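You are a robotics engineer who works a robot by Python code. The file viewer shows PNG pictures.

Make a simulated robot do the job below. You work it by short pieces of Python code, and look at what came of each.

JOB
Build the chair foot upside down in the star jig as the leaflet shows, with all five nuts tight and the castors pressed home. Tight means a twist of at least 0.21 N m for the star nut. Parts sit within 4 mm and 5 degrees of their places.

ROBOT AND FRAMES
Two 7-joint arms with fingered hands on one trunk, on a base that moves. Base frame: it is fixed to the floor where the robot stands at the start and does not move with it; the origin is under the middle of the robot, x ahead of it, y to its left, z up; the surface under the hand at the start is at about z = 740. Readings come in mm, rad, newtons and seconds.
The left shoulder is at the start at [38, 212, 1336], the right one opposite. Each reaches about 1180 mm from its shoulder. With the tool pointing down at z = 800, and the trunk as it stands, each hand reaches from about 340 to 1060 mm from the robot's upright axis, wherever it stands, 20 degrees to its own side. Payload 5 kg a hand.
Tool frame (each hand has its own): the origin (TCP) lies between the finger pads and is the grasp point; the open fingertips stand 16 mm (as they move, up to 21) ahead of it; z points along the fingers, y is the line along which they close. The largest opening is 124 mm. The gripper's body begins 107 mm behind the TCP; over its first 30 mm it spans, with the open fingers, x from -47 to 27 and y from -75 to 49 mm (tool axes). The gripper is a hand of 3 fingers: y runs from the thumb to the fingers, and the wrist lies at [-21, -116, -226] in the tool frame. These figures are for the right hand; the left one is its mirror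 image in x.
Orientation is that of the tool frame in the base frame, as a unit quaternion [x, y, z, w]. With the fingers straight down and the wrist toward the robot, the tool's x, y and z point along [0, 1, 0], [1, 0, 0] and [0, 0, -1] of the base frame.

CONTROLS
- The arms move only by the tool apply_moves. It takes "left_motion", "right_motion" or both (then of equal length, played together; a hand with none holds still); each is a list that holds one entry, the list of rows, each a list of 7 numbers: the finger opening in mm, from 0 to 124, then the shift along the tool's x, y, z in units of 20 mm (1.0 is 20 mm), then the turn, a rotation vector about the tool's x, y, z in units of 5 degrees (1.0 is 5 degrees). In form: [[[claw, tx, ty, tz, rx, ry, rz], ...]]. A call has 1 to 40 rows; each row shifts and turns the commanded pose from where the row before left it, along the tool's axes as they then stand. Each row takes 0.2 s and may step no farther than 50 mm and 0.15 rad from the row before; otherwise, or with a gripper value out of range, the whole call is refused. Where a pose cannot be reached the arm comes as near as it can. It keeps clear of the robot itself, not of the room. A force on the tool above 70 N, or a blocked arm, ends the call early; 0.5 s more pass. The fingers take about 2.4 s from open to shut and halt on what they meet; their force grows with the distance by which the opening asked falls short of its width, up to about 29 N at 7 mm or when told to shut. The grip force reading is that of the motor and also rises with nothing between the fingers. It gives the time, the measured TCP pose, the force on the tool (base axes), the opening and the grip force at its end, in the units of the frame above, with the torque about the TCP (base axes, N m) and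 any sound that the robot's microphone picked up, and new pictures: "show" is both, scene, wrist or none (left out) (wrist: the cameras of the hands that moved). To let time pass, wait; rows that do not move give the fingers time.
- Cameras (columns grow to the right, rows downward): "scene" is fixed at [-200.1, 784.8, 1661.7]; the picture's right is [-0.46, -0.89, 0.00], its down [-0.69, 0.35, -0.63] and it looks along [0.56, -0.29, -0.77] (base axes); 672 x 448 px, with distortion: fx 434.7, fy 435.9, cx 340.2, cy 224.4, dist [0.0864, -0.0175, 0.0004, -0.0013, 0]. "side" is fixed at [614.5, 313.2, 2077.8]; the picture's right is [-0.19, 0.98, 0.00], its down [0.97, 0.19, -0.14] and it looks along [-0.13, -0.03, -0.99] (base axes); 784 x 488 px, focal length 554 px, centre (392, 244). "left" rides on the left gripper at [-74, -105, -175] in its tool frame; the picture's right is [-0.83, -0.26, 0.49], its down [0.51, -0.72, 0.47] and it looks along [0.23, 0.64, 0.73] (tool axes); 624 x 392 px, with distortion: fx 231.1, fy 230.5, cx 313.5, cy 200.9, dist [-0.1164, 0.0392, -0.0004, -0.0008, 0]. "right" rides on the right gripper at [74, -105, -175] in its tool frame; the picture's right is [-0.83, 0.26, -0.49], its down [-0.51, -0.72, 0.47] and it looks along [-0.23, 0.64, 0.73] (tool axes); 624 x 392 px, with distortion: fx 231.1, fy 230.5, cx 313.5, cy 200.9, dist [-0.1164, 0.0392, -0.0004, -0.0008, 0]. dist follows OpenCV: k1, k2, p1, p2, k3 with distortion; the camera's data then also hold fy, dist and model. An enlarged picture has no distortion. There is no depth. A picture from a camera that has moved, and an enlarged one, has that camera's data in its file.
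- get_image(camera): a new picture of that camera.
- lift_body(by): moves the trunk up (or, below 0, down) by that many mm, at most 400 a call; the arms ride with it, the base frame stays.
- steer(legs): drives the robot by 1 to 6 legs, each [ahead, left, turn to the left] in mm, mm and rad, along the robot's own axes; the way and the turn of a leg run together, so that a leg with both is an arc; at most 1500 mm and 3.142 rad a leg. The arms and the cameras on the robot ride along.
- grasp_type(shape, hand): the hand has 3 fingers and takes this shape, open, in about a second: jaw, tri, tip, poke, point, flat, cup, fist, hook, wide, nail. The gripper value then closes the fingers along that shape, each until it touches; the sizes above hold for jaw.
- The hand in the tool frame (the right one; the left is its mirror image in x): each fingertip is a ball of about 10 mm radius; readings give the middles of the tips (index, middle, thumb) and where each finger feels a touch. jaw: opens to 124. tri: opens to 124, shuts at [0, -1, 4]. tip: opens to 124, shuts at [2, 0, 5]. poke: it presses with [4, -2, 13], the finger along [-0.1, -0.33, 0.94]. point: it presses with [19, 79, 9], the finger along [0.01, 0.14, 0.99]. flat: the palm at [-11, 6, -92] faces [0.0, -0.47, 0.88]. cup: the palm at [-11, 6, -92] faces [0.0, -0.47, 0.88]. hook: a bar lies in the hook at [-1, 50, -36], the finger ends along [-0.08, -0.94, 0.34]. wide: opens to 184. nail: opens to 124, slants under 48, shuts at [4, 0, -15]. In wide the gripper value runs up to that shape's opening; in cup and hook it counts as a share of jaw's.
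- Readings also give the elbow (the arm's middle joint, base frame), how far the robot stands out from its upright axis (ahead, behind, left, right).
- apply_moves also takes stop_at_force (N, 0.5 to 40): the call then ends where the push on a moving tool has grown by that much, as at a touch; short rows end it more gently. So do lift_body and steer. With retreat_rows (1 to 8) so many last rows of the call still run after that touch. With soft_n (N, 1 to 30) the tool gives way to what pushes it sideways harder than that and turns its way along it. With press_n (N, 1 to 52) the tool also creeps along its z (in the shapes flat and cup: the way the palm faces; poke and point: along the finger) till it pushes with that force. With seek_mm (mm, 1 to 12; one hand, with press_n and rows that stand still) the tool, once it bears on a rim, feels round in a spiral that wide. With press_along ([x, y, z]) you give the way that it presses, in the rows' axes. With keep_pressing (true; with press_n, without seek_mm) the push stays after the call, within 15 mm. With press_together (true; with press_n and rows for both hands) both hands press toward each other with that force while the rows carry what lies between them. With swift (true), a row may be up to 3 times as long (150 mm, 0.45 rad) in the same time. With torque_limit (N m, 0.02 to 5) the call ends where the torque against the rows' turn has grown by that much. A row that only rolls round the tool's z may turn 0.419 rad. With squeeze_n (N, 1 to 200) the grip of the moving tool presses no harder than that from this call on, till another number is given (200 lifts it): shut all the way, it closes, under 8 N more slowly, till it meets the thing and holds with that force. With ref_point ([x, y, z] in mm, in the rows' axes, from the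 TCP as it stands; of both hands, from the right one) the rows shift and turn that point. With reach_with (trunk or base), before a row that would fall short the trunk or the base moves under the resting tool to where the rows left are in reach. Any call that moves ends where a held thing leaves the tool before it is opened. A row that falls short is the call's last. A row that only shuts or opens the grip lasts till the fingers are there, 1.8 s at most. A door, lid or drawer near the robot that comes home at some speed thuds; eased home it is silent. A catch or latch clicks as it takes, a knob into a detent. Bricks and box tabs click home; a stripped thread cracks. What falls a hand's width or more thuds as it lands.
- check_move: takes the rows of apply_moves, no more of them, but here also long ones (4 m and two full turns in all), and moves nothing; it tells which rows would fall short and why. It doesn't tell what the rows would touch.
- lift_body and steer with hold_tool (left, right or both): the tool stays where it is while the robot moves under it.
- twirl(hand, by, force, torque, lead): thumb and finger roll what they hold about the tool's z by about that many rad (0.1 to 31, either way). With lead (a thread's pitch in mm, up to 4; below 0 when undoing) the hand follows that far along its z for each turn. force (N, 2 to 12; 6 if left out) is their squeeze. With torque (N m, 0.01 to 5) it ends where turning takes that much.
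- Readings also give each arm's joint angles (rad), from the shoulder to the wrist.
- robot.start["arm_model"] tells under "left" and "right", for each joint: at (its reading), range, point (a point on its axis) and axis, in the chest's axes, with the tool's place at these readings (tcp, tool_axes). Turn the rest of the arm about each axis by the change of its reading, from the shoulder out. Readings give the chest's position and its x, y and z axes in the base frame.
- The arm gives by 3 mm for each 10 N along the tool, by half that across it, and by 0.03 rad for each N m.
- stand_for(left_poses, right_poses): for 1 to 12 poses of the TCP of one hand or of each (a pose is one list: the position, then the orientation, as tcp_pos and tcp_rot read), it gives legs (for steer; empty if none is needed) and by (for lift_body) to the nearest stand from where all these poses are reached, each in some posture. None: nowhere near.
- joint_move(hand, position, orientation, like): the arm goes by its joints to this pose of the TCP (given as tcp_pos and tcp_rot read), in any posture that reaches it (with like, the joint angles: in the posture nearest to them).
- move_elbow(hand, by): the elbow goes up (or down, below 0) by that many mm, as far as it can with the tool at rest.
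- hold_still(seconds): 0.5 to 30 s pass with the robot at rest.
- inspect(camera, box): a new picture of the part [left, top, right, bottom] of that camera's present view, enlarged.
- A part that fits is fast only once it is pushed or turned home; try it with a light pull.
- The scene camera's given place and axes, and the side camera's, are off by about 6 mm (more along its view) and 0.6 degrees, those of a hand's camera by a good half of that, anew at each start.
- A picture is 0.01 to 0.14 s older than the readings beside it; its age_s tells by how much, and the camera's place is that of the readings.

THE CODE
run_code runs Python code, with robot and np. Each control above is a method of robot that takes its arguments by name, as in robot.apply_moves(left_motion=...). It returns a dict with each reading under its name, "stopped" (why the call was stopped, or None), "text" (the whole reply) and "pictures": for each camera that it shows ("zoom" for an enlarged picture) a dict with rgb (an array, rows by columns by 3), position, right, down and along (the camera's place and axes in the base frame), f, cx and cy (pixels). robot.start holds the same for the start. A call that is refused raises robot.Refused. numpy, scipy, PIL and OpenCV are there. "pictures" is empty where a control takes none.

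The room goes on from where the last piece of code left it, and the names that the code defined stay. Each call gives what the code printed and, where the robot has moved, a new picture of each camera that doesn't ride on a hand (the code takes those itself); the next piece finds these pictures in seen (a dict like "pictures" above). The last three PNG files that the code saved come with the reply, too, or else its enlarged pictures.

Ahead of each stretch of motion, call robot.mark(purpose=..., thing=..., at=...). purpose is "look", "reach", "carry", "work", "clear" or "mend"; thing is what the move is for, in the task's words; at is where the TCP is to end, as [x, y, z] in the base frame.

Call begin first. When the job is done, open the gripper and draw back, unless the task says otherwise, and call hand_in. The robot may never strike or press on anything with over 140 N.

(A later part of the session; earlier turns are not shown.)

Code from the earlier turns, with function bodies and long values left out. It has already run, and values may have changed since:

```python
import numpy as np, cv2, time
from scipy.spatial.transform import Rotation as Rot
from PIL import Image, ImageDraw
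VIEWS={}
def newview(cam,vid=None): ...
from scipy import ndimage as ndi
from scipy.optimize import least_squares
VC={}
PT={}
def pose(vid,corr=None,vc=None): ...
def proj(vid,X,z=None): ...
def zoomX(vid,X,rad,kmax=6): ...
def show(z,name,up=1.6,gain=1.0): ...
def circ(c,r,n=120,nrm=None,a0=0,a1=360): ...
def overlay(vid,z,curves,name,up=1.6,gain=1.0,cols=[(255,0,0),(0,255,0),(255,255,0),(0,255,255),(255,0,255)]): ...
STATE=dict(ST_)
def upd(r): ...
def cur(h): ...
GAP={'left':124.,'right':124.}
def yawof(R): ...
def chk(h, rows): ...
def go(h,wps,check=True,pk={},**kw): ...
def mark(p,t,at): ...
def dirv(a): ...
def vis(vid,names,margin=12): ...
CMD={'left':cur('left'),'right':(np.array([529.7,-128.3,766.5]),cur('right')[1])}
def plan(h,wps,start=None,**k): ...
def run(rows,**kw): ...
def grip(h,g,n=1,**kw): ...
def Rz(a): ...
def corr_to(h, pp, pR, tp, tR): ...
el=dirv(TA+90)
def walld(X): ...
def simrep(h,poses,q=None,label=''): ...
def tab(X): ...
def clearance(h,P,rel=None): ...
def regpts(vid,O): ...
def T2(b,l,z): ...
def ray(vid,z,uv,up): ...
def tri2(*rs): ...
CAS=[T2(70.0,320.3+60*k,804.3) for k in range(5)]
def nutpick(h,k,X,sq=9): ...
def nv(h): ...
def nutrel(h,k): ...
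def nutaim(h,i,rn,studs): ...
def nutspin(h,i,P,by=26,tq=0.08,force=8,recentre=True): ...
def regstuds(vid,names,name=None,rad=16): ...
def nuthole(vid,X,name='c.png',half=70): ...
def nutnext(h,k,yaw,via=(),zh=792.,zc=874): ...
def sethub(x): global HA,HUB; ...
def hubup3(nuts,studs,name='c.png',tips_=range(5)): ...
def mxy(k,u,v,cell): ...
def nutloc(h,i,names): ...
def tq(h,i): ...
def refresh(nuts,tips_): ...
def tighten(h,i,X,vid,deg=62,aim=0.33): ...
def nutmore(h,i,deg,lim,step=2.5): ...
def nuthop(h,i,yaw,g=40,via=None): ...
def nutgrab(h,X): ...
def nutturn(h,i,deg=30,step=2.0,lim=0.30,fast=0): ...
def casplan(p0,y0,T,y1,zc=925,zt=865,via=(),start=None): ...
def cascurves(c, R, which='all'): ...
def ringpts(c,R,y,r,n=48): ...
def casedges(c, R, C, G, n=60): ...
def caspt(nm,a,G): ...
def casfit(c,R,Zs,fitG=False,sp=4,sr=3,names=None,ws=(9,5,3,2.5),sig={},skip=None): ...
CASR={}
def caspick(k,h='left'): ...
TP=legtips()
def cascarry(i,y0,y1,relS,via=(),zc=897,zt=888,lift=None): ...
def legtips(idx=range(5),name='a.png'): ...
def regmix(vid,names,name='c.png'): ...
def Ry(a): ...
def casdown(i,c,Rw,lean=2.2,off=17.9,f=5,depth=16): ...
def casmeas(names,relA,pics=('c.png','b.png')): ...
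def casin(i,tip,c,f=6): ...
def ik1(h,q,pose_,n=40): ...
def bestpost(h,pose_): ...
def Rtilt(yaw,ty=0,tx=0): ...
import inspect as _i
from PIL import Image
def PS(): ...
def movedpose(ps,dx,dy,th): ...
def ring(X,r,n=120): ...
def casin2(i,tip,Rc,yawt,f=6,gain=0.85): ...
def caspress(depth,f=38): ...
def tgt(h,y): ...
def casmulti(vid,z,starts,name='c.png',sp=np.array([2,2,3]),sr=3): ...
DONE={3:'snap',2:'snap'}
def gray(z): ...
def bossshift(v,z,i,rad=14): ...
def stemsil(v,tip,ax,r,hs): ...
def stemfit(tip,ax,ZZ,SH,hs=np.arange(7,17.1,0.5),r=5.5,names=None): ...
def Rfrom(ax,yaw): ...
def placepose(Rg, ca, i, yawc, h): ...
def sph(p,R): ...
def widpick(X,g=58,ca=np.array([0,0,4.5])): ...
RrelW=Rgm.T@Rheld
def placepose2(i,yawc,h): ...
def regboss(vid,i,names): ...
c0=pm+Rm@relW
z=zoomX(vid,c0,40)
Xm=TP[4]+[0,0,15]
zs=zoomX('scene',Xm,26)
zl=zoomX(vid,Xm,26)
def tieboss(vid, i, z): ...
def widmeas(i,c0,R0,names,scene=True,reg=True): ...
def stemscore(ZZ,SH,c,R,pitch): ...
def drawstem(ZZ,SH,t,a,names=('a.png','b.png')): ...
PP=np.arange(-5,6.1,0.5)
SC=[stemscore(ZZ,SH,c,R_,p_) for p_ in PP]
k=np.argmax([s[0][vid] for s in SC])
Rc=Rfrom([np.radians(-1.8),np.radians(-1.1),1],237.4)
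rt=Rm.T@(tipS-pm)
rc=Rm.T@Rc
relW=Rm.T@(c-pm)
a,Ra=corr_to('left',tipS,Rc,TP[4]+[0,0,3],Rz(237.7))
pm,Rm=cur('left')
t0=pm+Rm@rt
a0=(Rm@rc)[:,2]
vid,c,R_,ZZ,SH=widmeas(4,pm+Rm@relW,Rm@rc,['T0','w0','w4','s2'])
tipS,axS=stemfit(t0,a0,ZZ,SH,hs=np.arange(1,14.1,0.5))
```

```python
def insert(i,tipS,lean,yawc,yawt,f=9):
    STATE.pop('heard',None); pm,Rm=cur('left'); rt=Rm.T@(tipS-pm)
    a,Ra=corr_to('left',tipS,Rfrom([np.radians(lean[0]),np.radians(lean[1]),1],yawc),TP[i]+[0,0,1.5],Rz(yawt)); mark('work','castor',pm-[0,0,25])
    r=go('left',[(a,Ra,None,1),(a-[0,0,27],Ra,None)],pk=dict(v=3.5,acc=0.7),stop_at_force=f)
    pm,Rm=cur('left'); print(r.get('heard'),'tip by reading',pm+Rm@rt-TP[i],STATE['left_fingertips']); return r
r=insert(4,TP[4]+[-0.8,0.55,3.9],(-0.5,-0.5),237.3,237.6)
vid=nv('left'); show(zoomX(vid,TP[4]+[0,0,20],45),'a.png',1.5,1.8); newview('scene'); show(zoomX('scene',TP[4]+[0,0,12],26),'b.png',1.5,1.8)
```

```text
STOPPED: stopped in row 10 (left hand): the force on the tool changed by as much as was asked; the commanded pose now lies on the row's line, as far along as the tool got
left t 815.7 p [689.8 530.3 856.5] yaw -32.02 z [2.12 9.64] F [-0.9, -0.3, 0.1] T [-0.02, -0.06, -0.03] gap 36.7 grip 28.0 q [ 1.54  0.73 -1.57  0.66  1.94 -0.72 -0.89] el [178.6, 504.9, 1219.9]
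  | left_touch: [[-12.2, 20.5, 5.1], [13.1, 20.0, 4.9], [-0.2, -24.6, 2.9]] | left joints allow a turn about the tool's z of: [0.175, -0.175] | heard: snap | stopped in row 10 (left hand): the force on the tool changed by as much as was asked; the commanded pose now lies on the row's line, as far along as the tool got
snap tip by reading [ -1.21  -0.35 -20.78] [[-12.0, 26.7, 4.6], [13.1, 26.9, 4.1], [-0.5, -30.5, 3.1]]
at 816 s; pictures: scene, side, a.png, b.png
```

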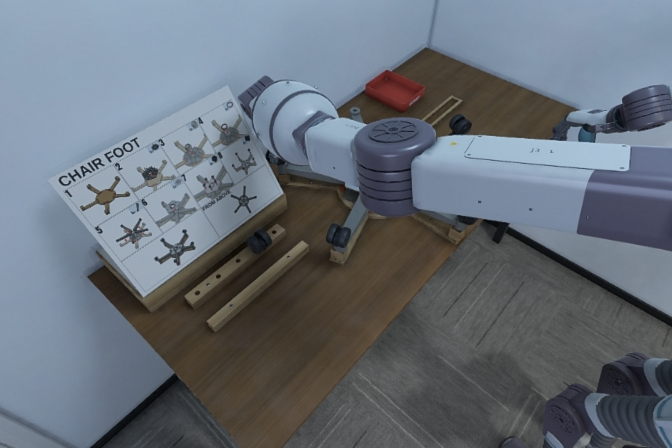

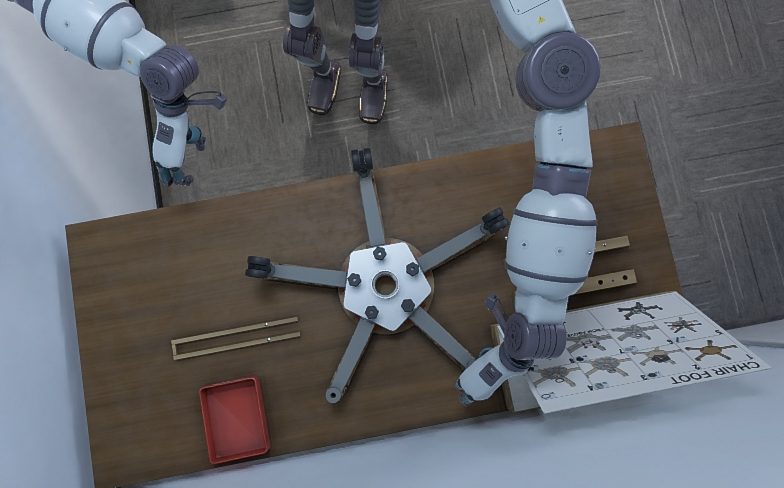

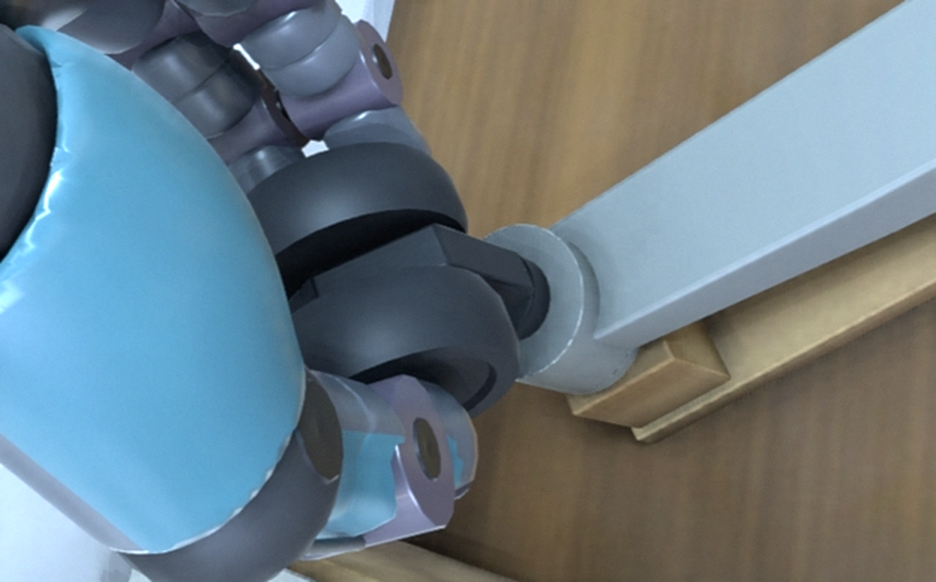

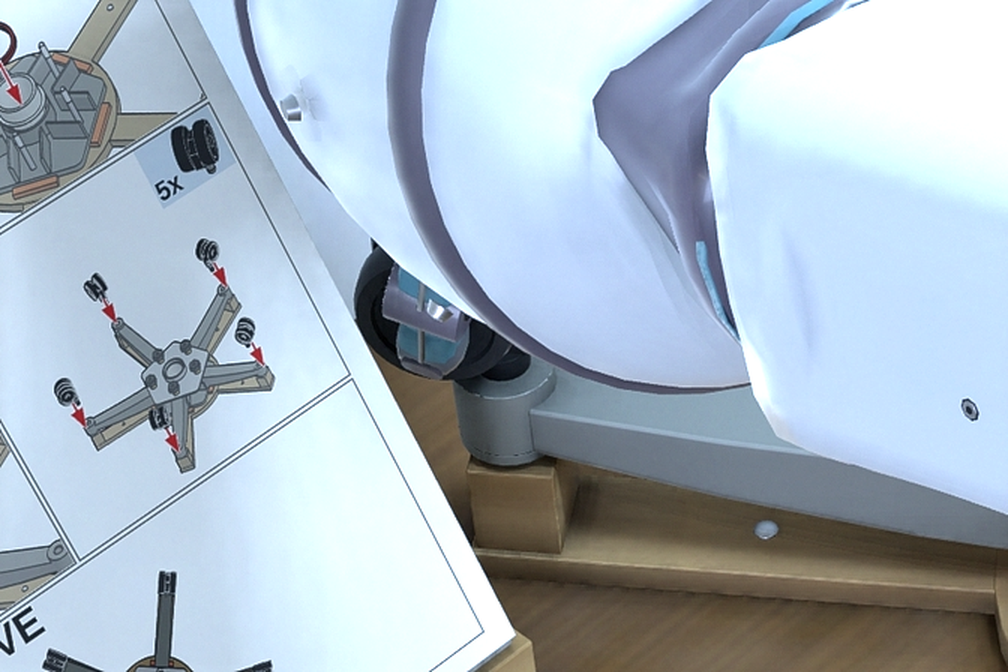

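```python
DONE[4]='snap'; Rg=Rtilt(-68.6,0); p,R=CMD['left']
hov=CAS[1]-Rg@np.array([0,0,4.5])+[0,0,47]
wl=[(p-R[:,2]*25,None,None,10),(p-R[:,2]*56,None,None,25),(T2(120,150,920),Rtilt(-40,6),56,60),(T2(55,230,918),Rtilt(-55,2),58,60),(np.r_[hov[:2]-30*el[:2],900],Rg,58,35),(hov,Rg,58)]
GAP0=GAP['left']; GAP['left']=54.; rl,PL=plan('left',wl,v=40,acc=0.25); GAP['left']=GAP0
print(len(rl),chk('left',rl),clearance('left',PL)); q=simrep('left',PL); print([sph(q_[0],q_[1])[0] for q_ in PL]); print(np.array([np.r_[tab(q_[0])[0],yawof(q_[1])] for q_ in PL]).round(0))
```

```text
14 every row is in reach (13, 'leaflet', 1, 0)
 side wall: elbow 1131 wrist 1030; back wall wrist 206; elbow zmin 1224; joint margin 0.55 (j5); err 0.0 end q [ 1.41  1.03 -1.46  0.69  2.31 -1.3  -1.78] elbow [  66.  605. 1224.]
[13, 16, 26, 50, 76, 97, 101, 98, 95, 91, 85, 75, 66, 62]
[[228. 164. 866. -32.]
 [226. 161. 885. -32.]
 [216. 157. 909. -33.]
 [179. 154. 915. -35.]
 [141. 156. 918. -39.]
 [107. 171. 919. -44.]
 [ 81. 199. 919. -49.]
 [ 65. 233. 916. -55.]
 [ 61. 270. 912. -59.]
 [ 65. 307. 906. -64.]
 [ 69. 343. 895. -67.]
 [ 70. 364. 876. -69.]
 [ 70. 375. 861. -69.]
 [ 70. 380. 853. -69.]]
at 816 s; pictures: scene, side
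```

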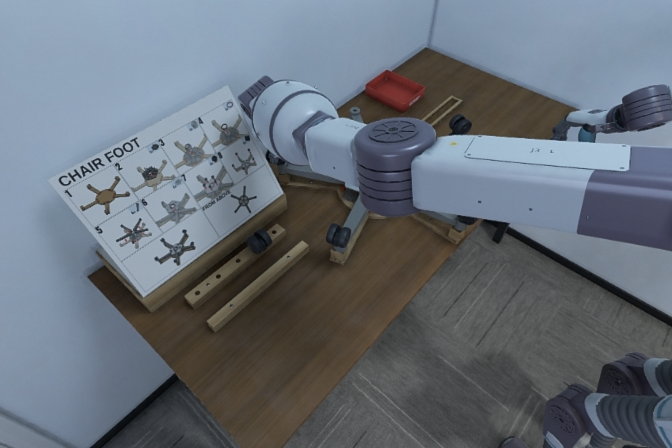

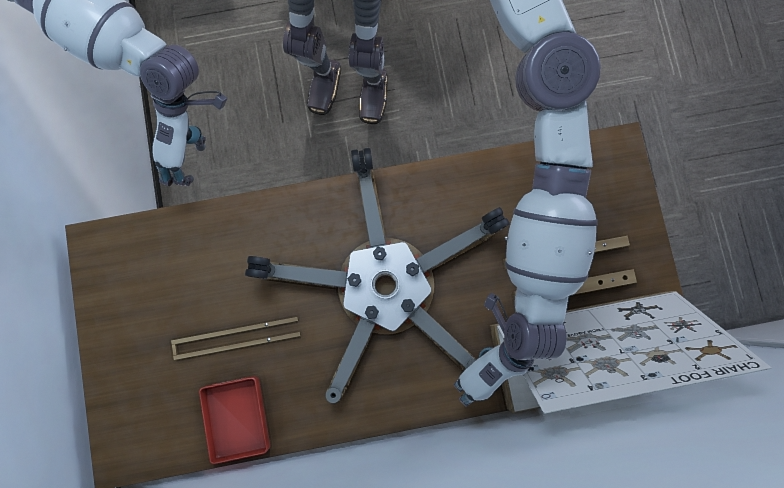

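```python
u=np.array([0,0,1.])+0.17*dirv(237.6)
wl=[(p+u*25,None,None,10),(p+u*56,None,None,25),(T2(120,150,920),Rtilt(-40,6),56,60),(T2(55,230,918),Rtilt(-55,2),58,60),(np.r_[hov[:2]-30*el[:2],900],Rg,58,35),(hov,Rg,58)]
mark('clear','castor',p+u*56); r=grip('left',55,1)
if STATE['left_finger_gap']>50 and np.linalg.norm(STATE['left_wrist_force'])<3:
    mark('reach','castor',hov); rl,PL=plan('left',wl,v=40,acc=0.25); r=run({'left':rl})
    vid=nv('left'); z=zoomX(vid,CAS[1],44); c,R_=casmulti(vid,z,[(CAS[1]+[x,y,0],CASR[1]) for x in(-2,0,2) for y in(-2,0,2)],sp=np.array([4,4,0.8]),sr=2); print(c-CAS[1],cur('left')[1].T@(c-cur('left')[0]))
    o=legtips([0]); print(o[0]-TP[0])
```

```text
left t 817.0 p [691.1 530.6 855.9] yaw -31.96 z [2.21 9.7 ] F [-0.1, 0.5, -0.6] T [-0.02, 0.01, -0.01] gap 54.8 grip 0.0 q [ 1.54  0.73 -1.57  0.65  1.94 -0.73 -0.89] el [178.8, 498.6, 1218.6]
  | left_mean force: [-1.26, -0.27, 0.86] | right_mean force: [0.16, 0.0, -0.2] | left joints allow a turn about the tool's z of: [0.175, -0.175]
left t 820.2 p [465.1 672.9 852.7] yaw -68.68 z [0.18 0.27] F [0.1, -0.7, 0.3] T [0.0, 0.02, 0.02] gap 56.4 grip 0.0 q [ 1.4   1.04 -1.43  0.7   2.29 -1.3  -1.77] el [69.8, 606.8, 1221.9]
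  | left joints allow a turn about the tool's z of: [0.349, -1.047]
[(154, 159), (153, 159), (152, 158), (131, 146), (130, 146), (130, 151), (130, 142), (130, 151), (109, 125)]
edges 157 inl 152 c [464.19 673.7  802.76] tab [ 70.65 381.16 802.76] yaw 21.52 axle tilt -0.32 
[-0.33  1.53  1.62] [-0.79 -0.92 49.94]
[0. 0. 0.]
at 820 s; pictures: scene, side, c.png, a.png
```

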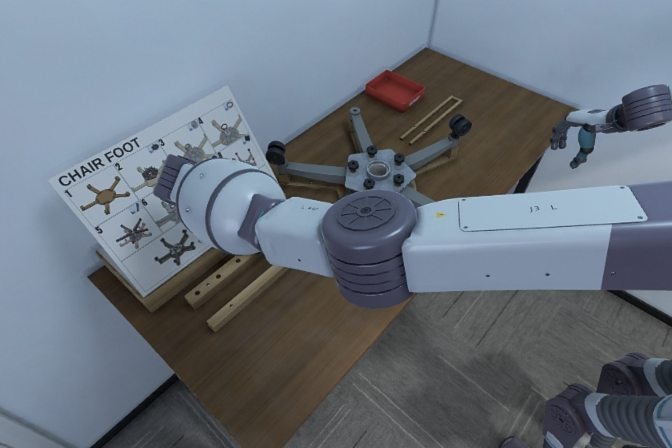

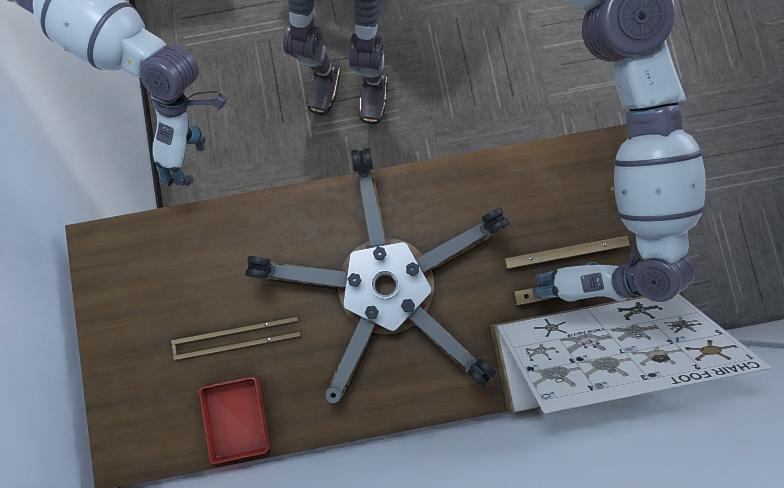

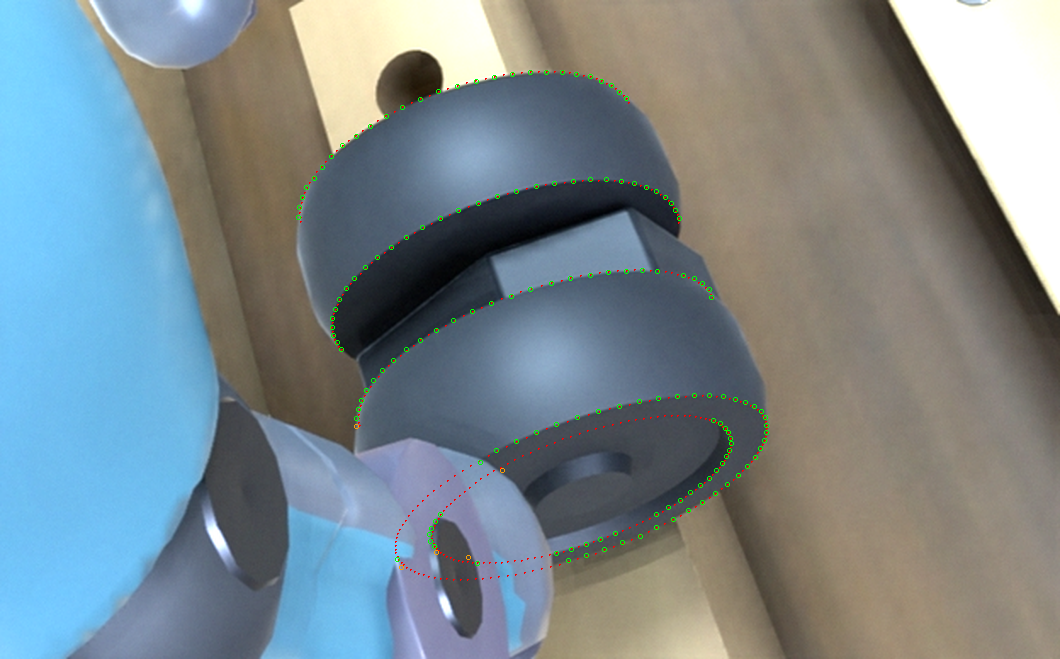

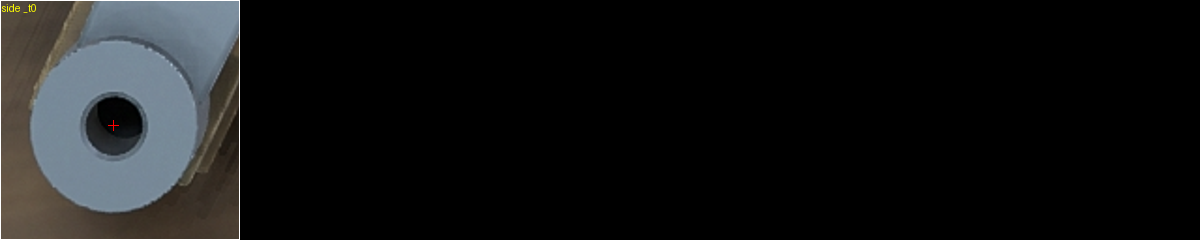

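```python
r=widpick(c,g=59,ca=np.array([0,-2.0,4.5]))
vid=nv('left'); pm,Rm=cur('left'); z=zoomX(vid,c,44); c4,R4_=casmulti(vid,z,[(c+[x,y,0],R_) for x in(-1.5,1.5) for y in(-1.5,1.5)],sp=np.array([3,3,0.8]),sr=2); relW=Rm.T@(c4-pm); Rgm=Rm.copy(); print(relW)
Rheld=Rfrom(np.array([0,0,1.])-np.radians(2.8)*dirv(21.4)-R4_[2,1]*dirv(111.4),np.degrees(np.arctan2(R4_[1,0],R4_[0,0]))); RrelW=Rgm.T@Rheld
p,R=CMD['left']; print(p-pm); tp,Rt=placepose2(0,165.8,16)
for fw in (100,125):
    tpc=tp+(p-pm)*[0.5,0.5,1]-[fw,0,0]
    w=[(p+[0,0,12],None,None,8),(np.r_[p[:2],895],None,None,40),(T2(65,220,922),Rtilt(-25,0),None,70),(T2(95,40,922),Rtilt(25,0),None,70),(tpc+[-15,30,15],Rtilt(65,-2),None,30),(tpc,Rt,None)]
    rl,PL=plan('left',w,v=38,acc=0.25); print(tp,chk('left',rl),clearance('left',PL),len(rl)); simrep('left',PL)
print(np.array([np.r_[tab(q_[0])[0],yawof(q_[1]),np.linalg.norm(q_[0][:2]-[690,533]),np.linalg.norm(q_[0][:2]-[352,510])] for q_ in PL]).round(0))
```

```text
left t 822.7 p [464.8 670.9 806.9] yaw -68.57 z [0.03 0.47] F [-0.2, 0.4, -0.9] T [0.05, -0.03, 0.03] gap 58.0 grip 0.1 q [ 1.35  0.96 -1.44  0.57  2.33 -1.29 -1.85] el [81.5, 585.7, 1196.0]
  | left joints allow a turn about the tool's z of: [0.175, -1.047]
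left t 824.6 p [464.9 671.4 807.2] yaw -68.57 z [0.03 0.47] F [0.3, -0.2, 0.3] T [0.0, 0.02, 0.02] gap 36.0 grip 28.0 q [ 1.35  0.96 -1.44  0.57  2.33 -1.29 -1.85] el [81.5, 585.7, 1196.0]
  | left_mean force: [0.04, -0.06, 0.13] | left_touch: [[-11.8, 21.6, 4.1], [13.4, 21.9, 4.5], [0.0, -22.4, 1.8]] | right_mean force: [-0.11, 0.05, 0.11] | left joints allow a turn about the tool's z of: [0.175, -1.047]
[[-12.7, 28.2, 5.4], [13.6, 27.6, 4.6], [0.7, -29.5, 3.2]] castor in tool [ 0.17 -2.37  4.46]
[(134, 144), (134, 139), (133, 142), (131, 141)]
edges 141 inl 133 c [464.29 672.95 802.  ] tab [ 70.46 380.43 802.  ] yaw 21.30 axle tilt 1.09 
[-0.02 -1.63  5.21]
[-0.57 -0.31 -0.01]
[814.81 222.77 895.42] every row is in reach (44, 'leaflet', 0, 0) 25
 side wall: elbow 909 wrist 589; back wall wrist 269; elbow zmin 1203; joint margin 0.48 (j6); err 0.0 end q [ 1.62  0.28 -1.64  0.82  0.86 -1.52  1.99] elbow [ 273.  310. 1229.]
[814.81 222.77 895.42] every row is in reach (44, 'leaflet', 0, 0) 25
 side wall: elbow 941 wrist 598; back wall wrist 269; elbow zmin 1203; joint margin 0.44 (j6); err 0.0 end q [ 1.62  0.35 -1.64  0.96  0.86 -1.57  2.05] elbow [ 265.  340. 1229.]
[[  70.  379.  816.  -69.  265.  196.]
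 [  70.  379.  835.  -69.  265.  196.]
 [  70.  378.  862.  -69.  264.  196.]
 [  69.  362.  893.  -64.  252.  187.]
 [  69.  336.  902.  -57.  233.  175.]
 [  68.  310.  907.  -50.  215.  166.]
 [  67.  284.  911.  -43.  200.  161.]
 [  67.  258.  915.  -35.  186.  161.]
 [  68.  232.  918.  -28.  174.  166.]
 [  70.  206.  920.  -21.  164.  175.]
 [  72.  180.  921.  -14.  158.  189.]
 [  76.  154.  922.   -7.  154.  205.]
 [  80.  128.  922.    1.  155.  224.]
 [  85.  102.  922.    8.  159.  245.]
 [  89.   77.  922.   15.  168.  265.]
 [  93.   52.  921.   22.  179.  287.]
 [  96.   27.  920.   29.  193.  308.]
 [ 100.    4.  918.   37.  209.  329.]
 [ 103.  -20.  917.   44.  226.  350.]
 [ 107.  -42.  915.   51.  244.  371.]
 [ 110.  -65.  912.   58.  262.  392.]
 [ 113.  -88.  908.   65.  281.  413.]
 [ 114. -105.  902.   71.  296.  428.]
 [ 116. -116.  898.   74.  305.  438.]
 [ 116. -121.  895.   76.  310.  443.]]
at 825 s; pictures: scene, side, c.png
```

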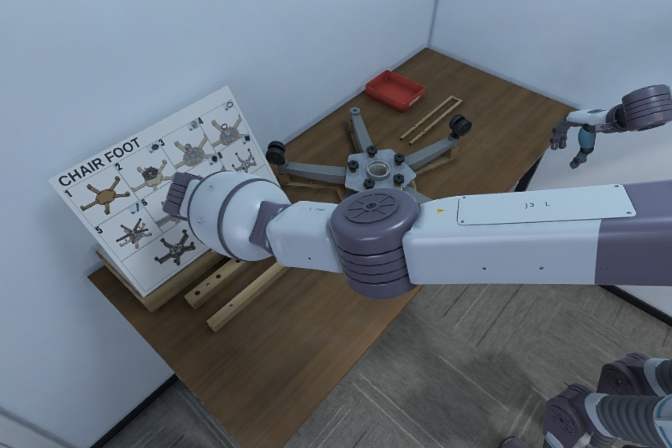

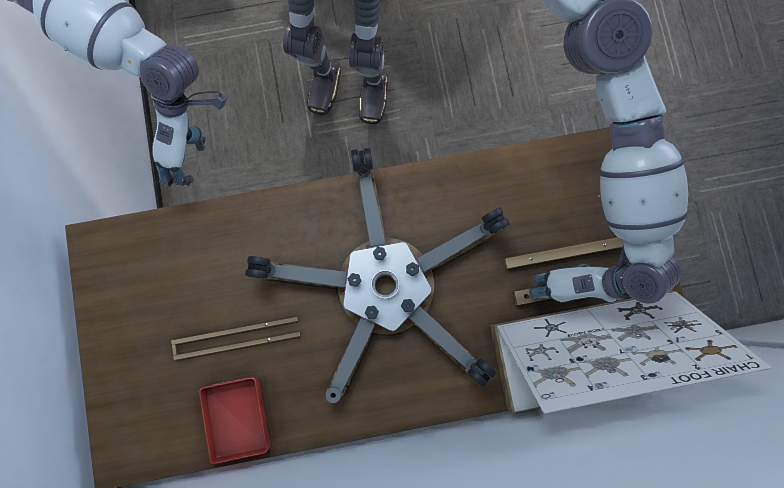

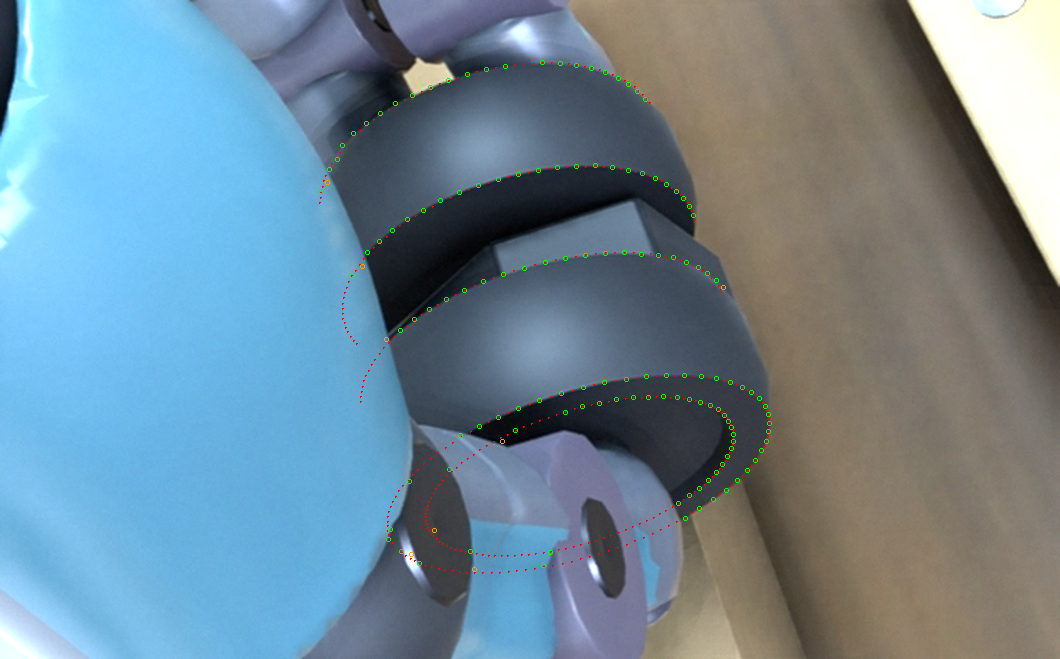

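```python
fw=105; tpc=tp+(p-pm)*[0.5,0.5,1]-[fw,0,0]+[3,1,2]
w=[(p+[0,0,12],None,None,8),(np.r_[p[:2],895],None,None,40),(T2(65,220,922),Rtilt(-25,0),None,70),(T2(95,40,922),Rtilt(25,0),None,70),(tpc+[-15,30,15],Rtilt(65,-2),None,30),(tpc,Rt,None)]
rl,PL=plan('left',w,v=38,acc=0.25); t=chk('left',rl); print(t); assert 'every' in t
mark('carry','castor',tp); r=run({'left':rl}); pm,Rm=cur('left'); tipn=pm+Rm@relW+Rm@RrelW@np.array([14,0,-56.5]); print('tip',tipn-TP[0])
if tipn[2]-817.2>8 and not r['stopped']:
    d=(TP[0]-tipn)[:2]; r=upd(robot.steer(legs=[[float(d[0]),float(np.clip(d[1],-8,8)),0]],stop_at_force=10)); print(r['stopped'],STATE['robot x, y, heading'],STATE['left_wrist_force'])
    for h in('left','right'): CMD[h]=cur(h)
    pm,Rm=cur('left'); tipn=pm+Rm@relW+Rm@RrelW@np.array([14,0,-56.5]); print('tip',tipn-TP[0],walld(np.array(STATE['right_elbow'])))
vid=nv('left'); print(vis(vid,list(PT)).keys()); Image.fromarray(np.array(VIEWS[vid]['p']['rgb'],np.uint8)).resize((1248,784),Image.LANCZOS).save('a.png')
newview('scene'); zs=zoomX('scene',TP[0]+[0,0,25],60); overlay('scene',zs,[circ(TP[0],16.2)],'b.png',1.5,1.6)
```

```text
every row is in reach
left t 830.1 p [712.9 224.8 896.5] yaw 75.89 z [2.7  0.36] F [-0.6, 0.4, -0.4] T [-0.02, 0.02, -0.02] gap 35.2 grip 27.8 q [ 1.61  0.29 -1.61  0.83  0.83 -1.54  1.99] el [271.2, 311.5, 1224.8]
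  | left_touch: [[-11.4, 20.5, 5.2], [11.9, 20.4, 3.8], [0.1, -22.8, 4.1]] | left joints allow a turn about the tool's z of: [2.618, -0.349]
tip [-101.89    2.43   17.58]
None [-122.9, -0.4, -0.003] [-0.3, 0.5, -0.8]
tip [-2.79 -0.44 16.98] (np.float64(118.631217730873), np.float64(1041.3530168062643))
dict_keys(['k1', 'l2', 'l3', 'l4', 'n3', 'n4', 'n5', 's1', 's2', 's3', 't0', 't1', 't2', 't3', 't4', 'k2', 'l0', 'l1', 'v0', 'v3', 'v4', 'T0', 'w0', 'T3', 'w3', 'T4', 'w4', 'Q0'])
at 833 s; pictures: scene, side, a.png, b.png
```

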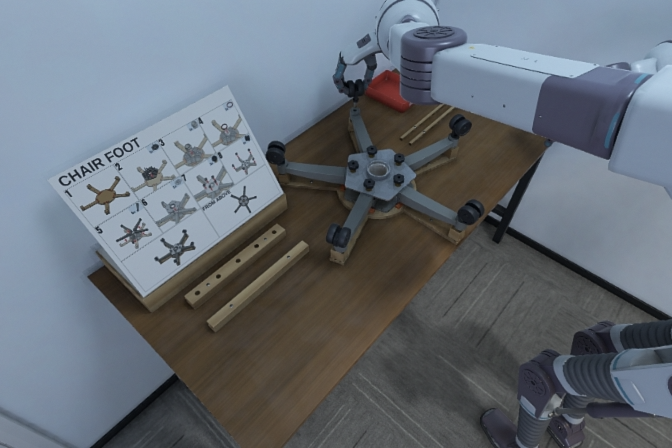

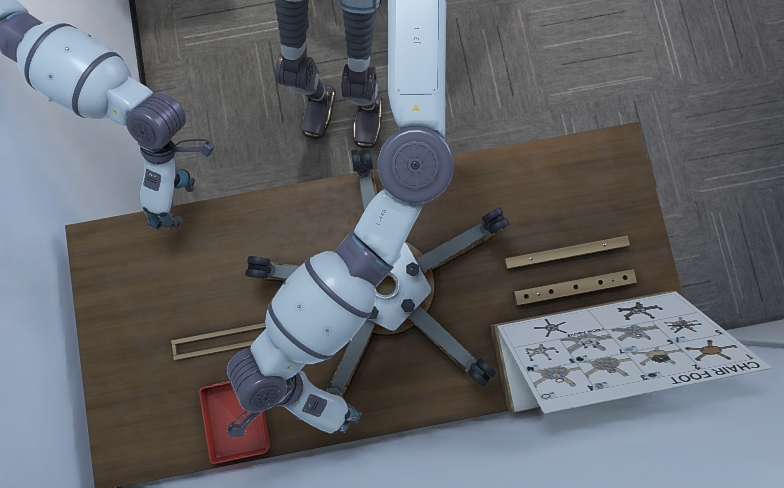

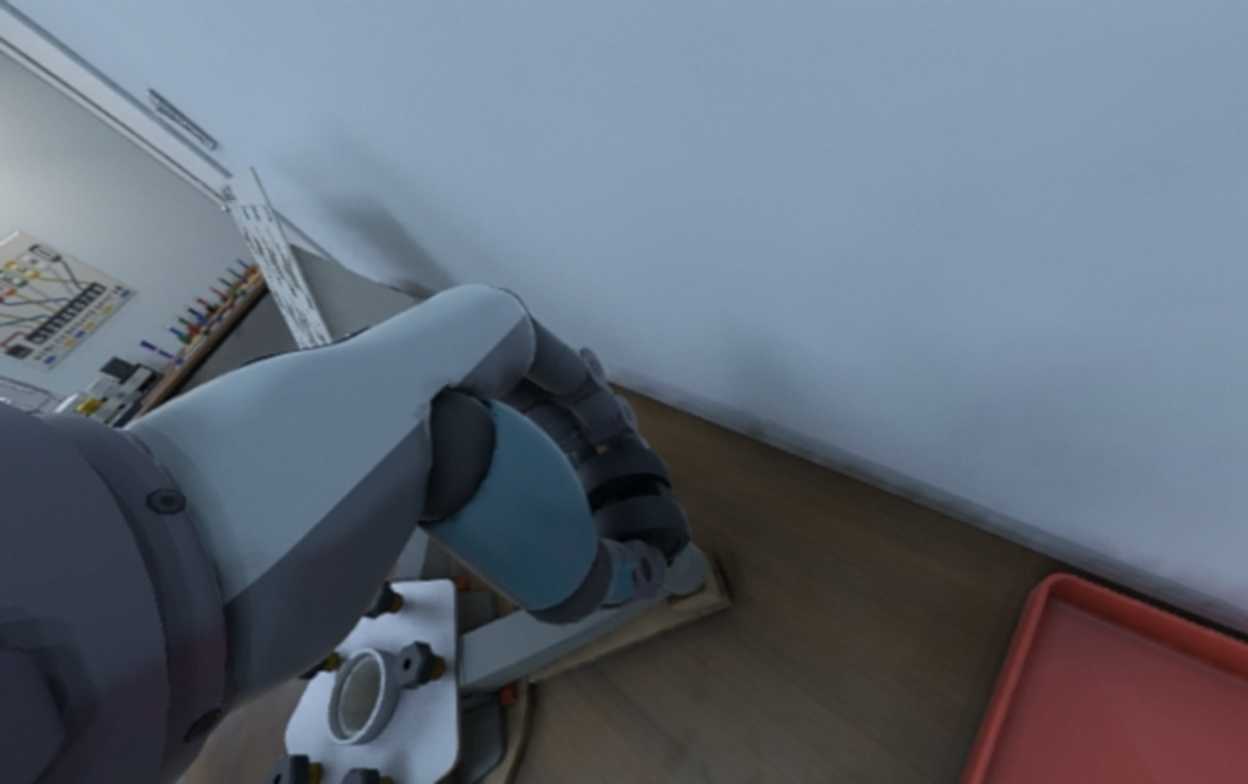

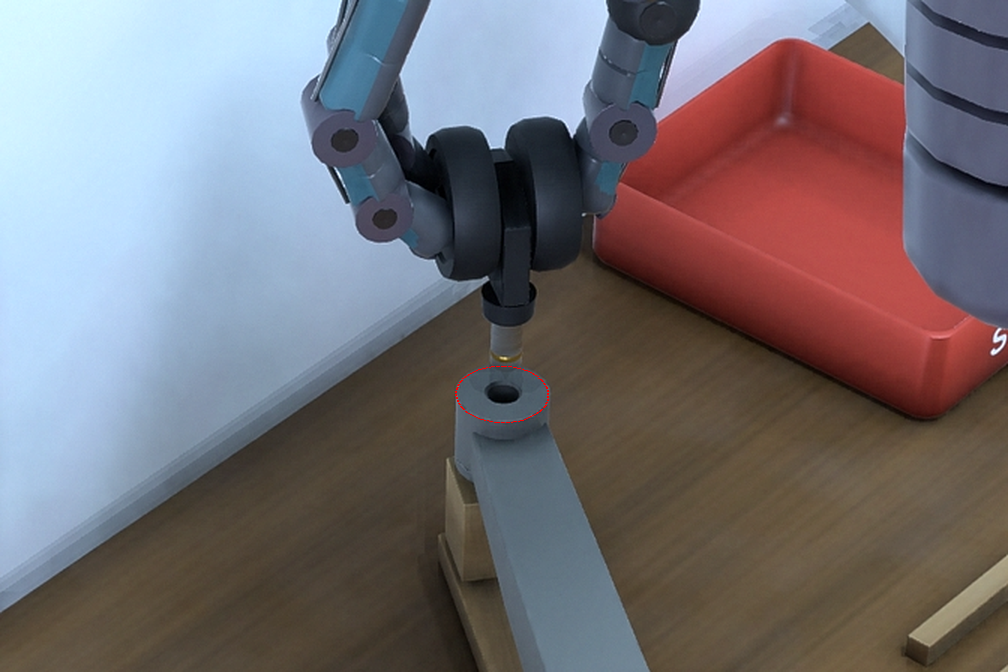

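```python
vr=nv('right'); print(vis(vr,['T0','T1','r1','r2']))
def t0meas(c0,R0):
    vid=nv('left'); regmix(vid,['w0','w3','w4'],'d.png'); zl=zoomX(vid,TP[0],26); print('boss shift',tieboss(vid,0,zl)); overlay(vid,zl,[circ(TP[0],16.2)],'e.png',1.3,2.2)
    z=zoomX(vid,c0,40); c,R=casmulti(vid,z,[(c0+[x,y,0],R0) for x in(-1.5,1.5) for y in(-1.5,1.5)],sp=np.array([3,3,1.0]),sr=3,name='d.png')
    newview('scene'); zs=zoomX('scene',TP[0]+[0,0,35],30); VC.pop('scene',None); print('scene shift',tieboss('scene',0,zs))
    c,R,_=casfit(c,R,{vid:z,'scene':zs},sp=np.array([3,3,3.]),sr=3,ws=(10,6,3,2.5),names=[None,'c.png'],sig={'scene':0.4})
    return vid,c,R,zs
print('scene' in VC)
pm,Rm=cur('left'); vid,c,R_,zs=t0meas(pm+Rm@relW,Rm@RrelW); print(Rm.T@(c-pm),np.degrees(R_[:2,2]))
def pitchscan(ZZ,SH,c,R,PP=np.arange(-5,5.1,0.5),RR=np.arange(-2,2.1,0.25)):
    best=[]
    for ro in RR:
        Rr=R@Rot.from_euler('x',ro,degrees=True).as_matrix()
        for p_ in PP: s,t,a=stemscore(ZZ,SH,c,Rr,p_); best.append((sum(s.values()),p_,ro,t,a))
    best.sort(key=lambda b:-b[0]); print([(round(b[0],1),b[1],b[2]) for b in best[:6]]); return best[0][3],best[0][4]
src=_i.getsource(stemscore).replace('arc(20.7,9.6,75)','arc(22.0,8.9,75)'); exec(src)
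src=_i.getsource(drawstem).replace('a*20.7,9.6','a*22.0,8.9'); exec(src)
ZZ={'scene':zs}; SH={'scene':np.zeros(2)}; tipS,axS=pitchscan(ZZ,SH,c,R_); print(tipS-TP[0],np.degrees(axS[:2])); drawstem(ZZ,SH,tipS,axS,names=['a.png'])
```

```text
{'T1': array([88.69, 67.23]), 'r1': array([148.54,  64.76]), 'r2': array([149.5 ,  49.52])}
False
registered L195 3 [ 0.33 -1.51  1.16 -0.13 -0.09 -0.17] res 32.5
boss shift [-2.5  2.5]
[(135, 143), (133, 143), (130, 143), (71, 96)]
edges 143 inl 131 c [813.6  220.63 889.34] tab [ 230.84 -168.11  889.34] yaw 166.07 axle tilt -0.41 
scene shift [ 0.75 -1.5 ]
edges 321 inl 267 c [813.22 221.37 887.86] tab [ 230.76 -167.28  887.86] yaw 166.57 axle tilt -0.34 
[-0.96 -0.35  8.09] [ 1.15 -0.63]
[(np.float64(6.2), np.float64(5.0), np.float64(0.75)), (np.float64(6.2), np.float64(5.0), np.float64(0.5)), (np.float64(6.1), np.float64(5.0), np.float64(1.0)), (np.float64(6.1), np.float64(4.5), np.float64(0.5)), (np.float64(6.1), np.float64(-1.5), np.float64(-0.75)), (np.float64(6.1), np.float64(-1.0), np.float64(-0.75))]
[ 2.01 -1.25 13.37] [-3.53  1.26]
at 833 s; pictures: d.png, c.png, a.png
```

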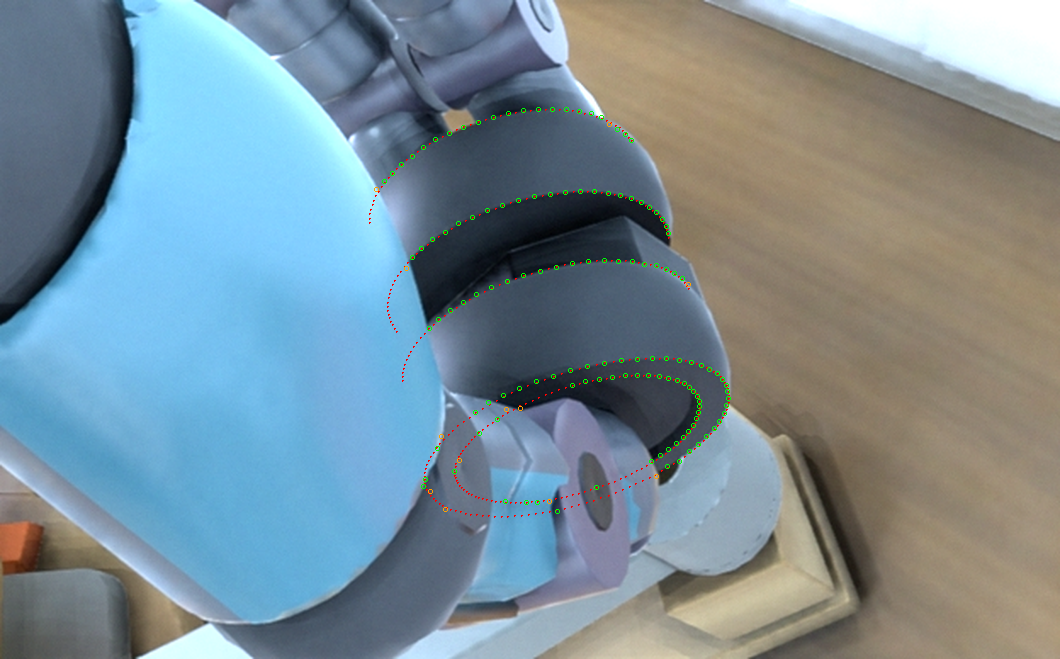

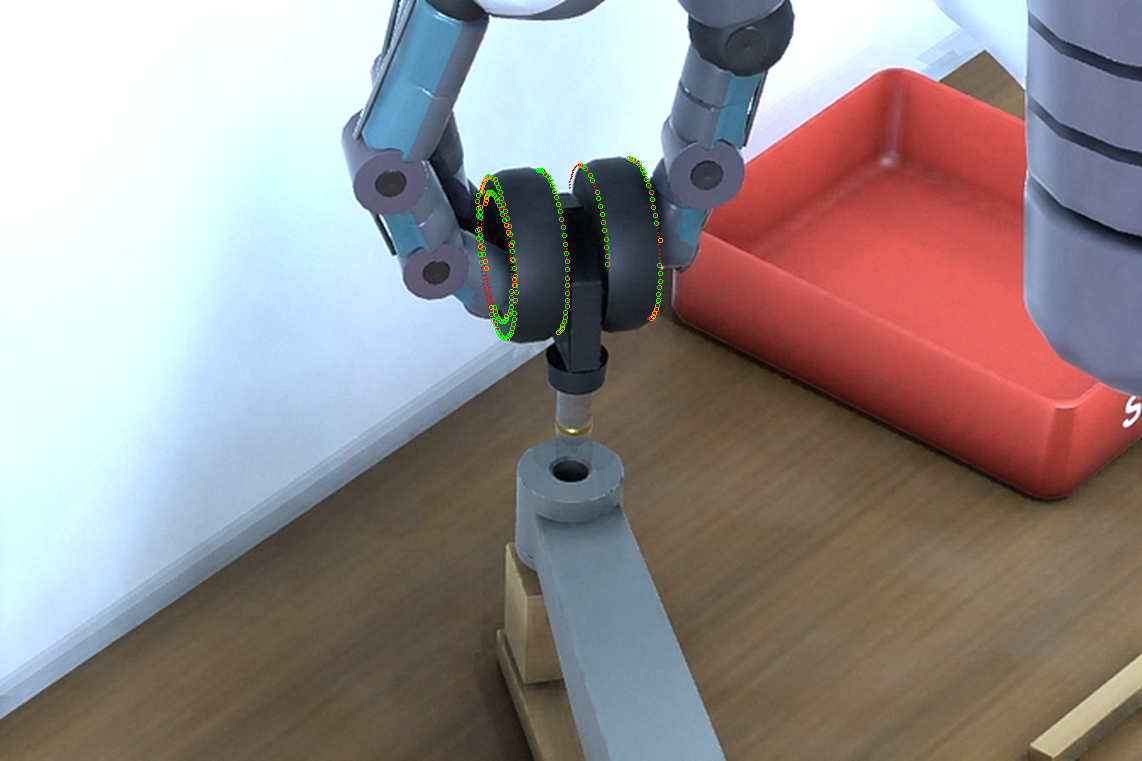

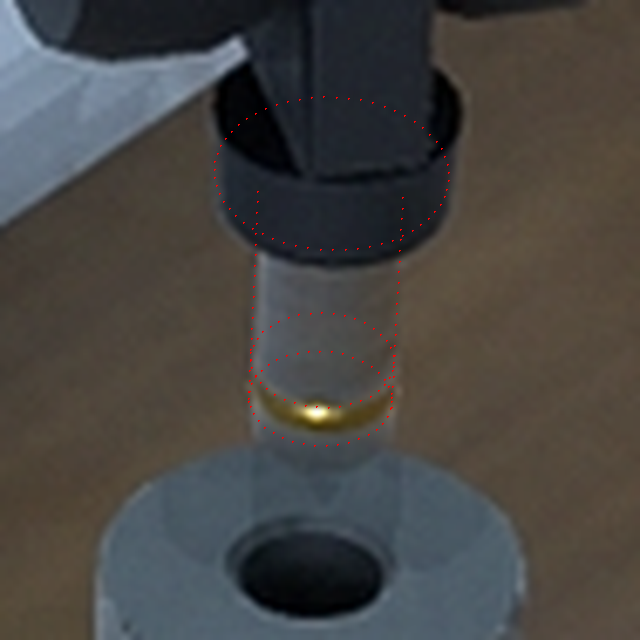

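```python
tipS=TP[0]+[-1.4,0.15,14.0]; ln=0.5*dirv(166)+0.3*dirv(-119); Rc=Rfrom(np.r_[np.radians(ln[:2]),1],166.3); pm,Rm=cur('left'); rt=Rm.T@(tipS-pm); rc=Rm.T@Rc; relW=Rm.T@(c-pm)
a,Ra=corr_to('left',tipS,Rc,TP[0]+[0,0,3],Rz(165.8)); mark('carry','castor',pm+TP[0]-tipS-[0,0,20])
r=go('left',[(a,Ra,None)],pk=dict(v=6,acc=0.5,w=0.04))
pm,Rm=cur('left'); t0=pm+Rm@rt; a0=(Rm@rc)[:,2]; print('by reading',t0-TP[0],np.degrees(a0[:2]))
vid,c,R_,zs=t0meas(pm+Rm@relW,Rm@rc); print(Rm.T@(c-pm),np.degrees(R_[:2,2]))
tw=c+Rz(165.8)@np.array([14.3,0,-56.5]); print('tip from wheels',tw-TP[0]); drawstem({'scene':zs},{'scene':np.zeros(2)},tw,np.array([0,0,1.]),names=['a.png'])
```

```text
left t 834.0 p [813.4 222.6 884.3] yaw 75.31 z [1.88 0.22] F [-0.7, 0.5, -2.0] T [-0.02, -0.02, 0.01] gap 35.1 grip 28.4 q [ 1.6   0.27 -1.61  0.79  0.83 -1.52  1.96] el [370.2, 305.2, 1218.0]
  | left_touch: [[-11.2, 20.8, 4.8], [11.7, 21.0, 5.1], [0.3, -22.3, 4.0]] | left joints allow a turn about the tool's z of: [2.618, -0.349]
by reading [-0.91  0.82  2.58] [ 0.2  -0.02]
registered L196 3 [ 2.35  0.17  1.49  0.08 -0.34  0.08] res 34.5
boss shift [-3.75 -1.  ]
[(136, 145), (128, 144), (122, 145), (79, 105)]
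edges 143 inl 135 c [814.54 220.84 877.2 ] tab [ 231.8  -168.26  877.2 ] yaw 164.56 axle tilt 0.07 
scene shift [-1.5  12.75]
edges 300 inl 226 c [814.94 219.11 880.2 ] tab [ 231.54 -170.01  880.2 ] yaw 165.12 axle tilt -0.08 
[-2.25 -3.03  4.14] [-15.8    4.11]
tip from wheels [-0.04 -2.    6.5 ]
at 834 s; pictures: scene, side, d.png, c.png, a.png
```

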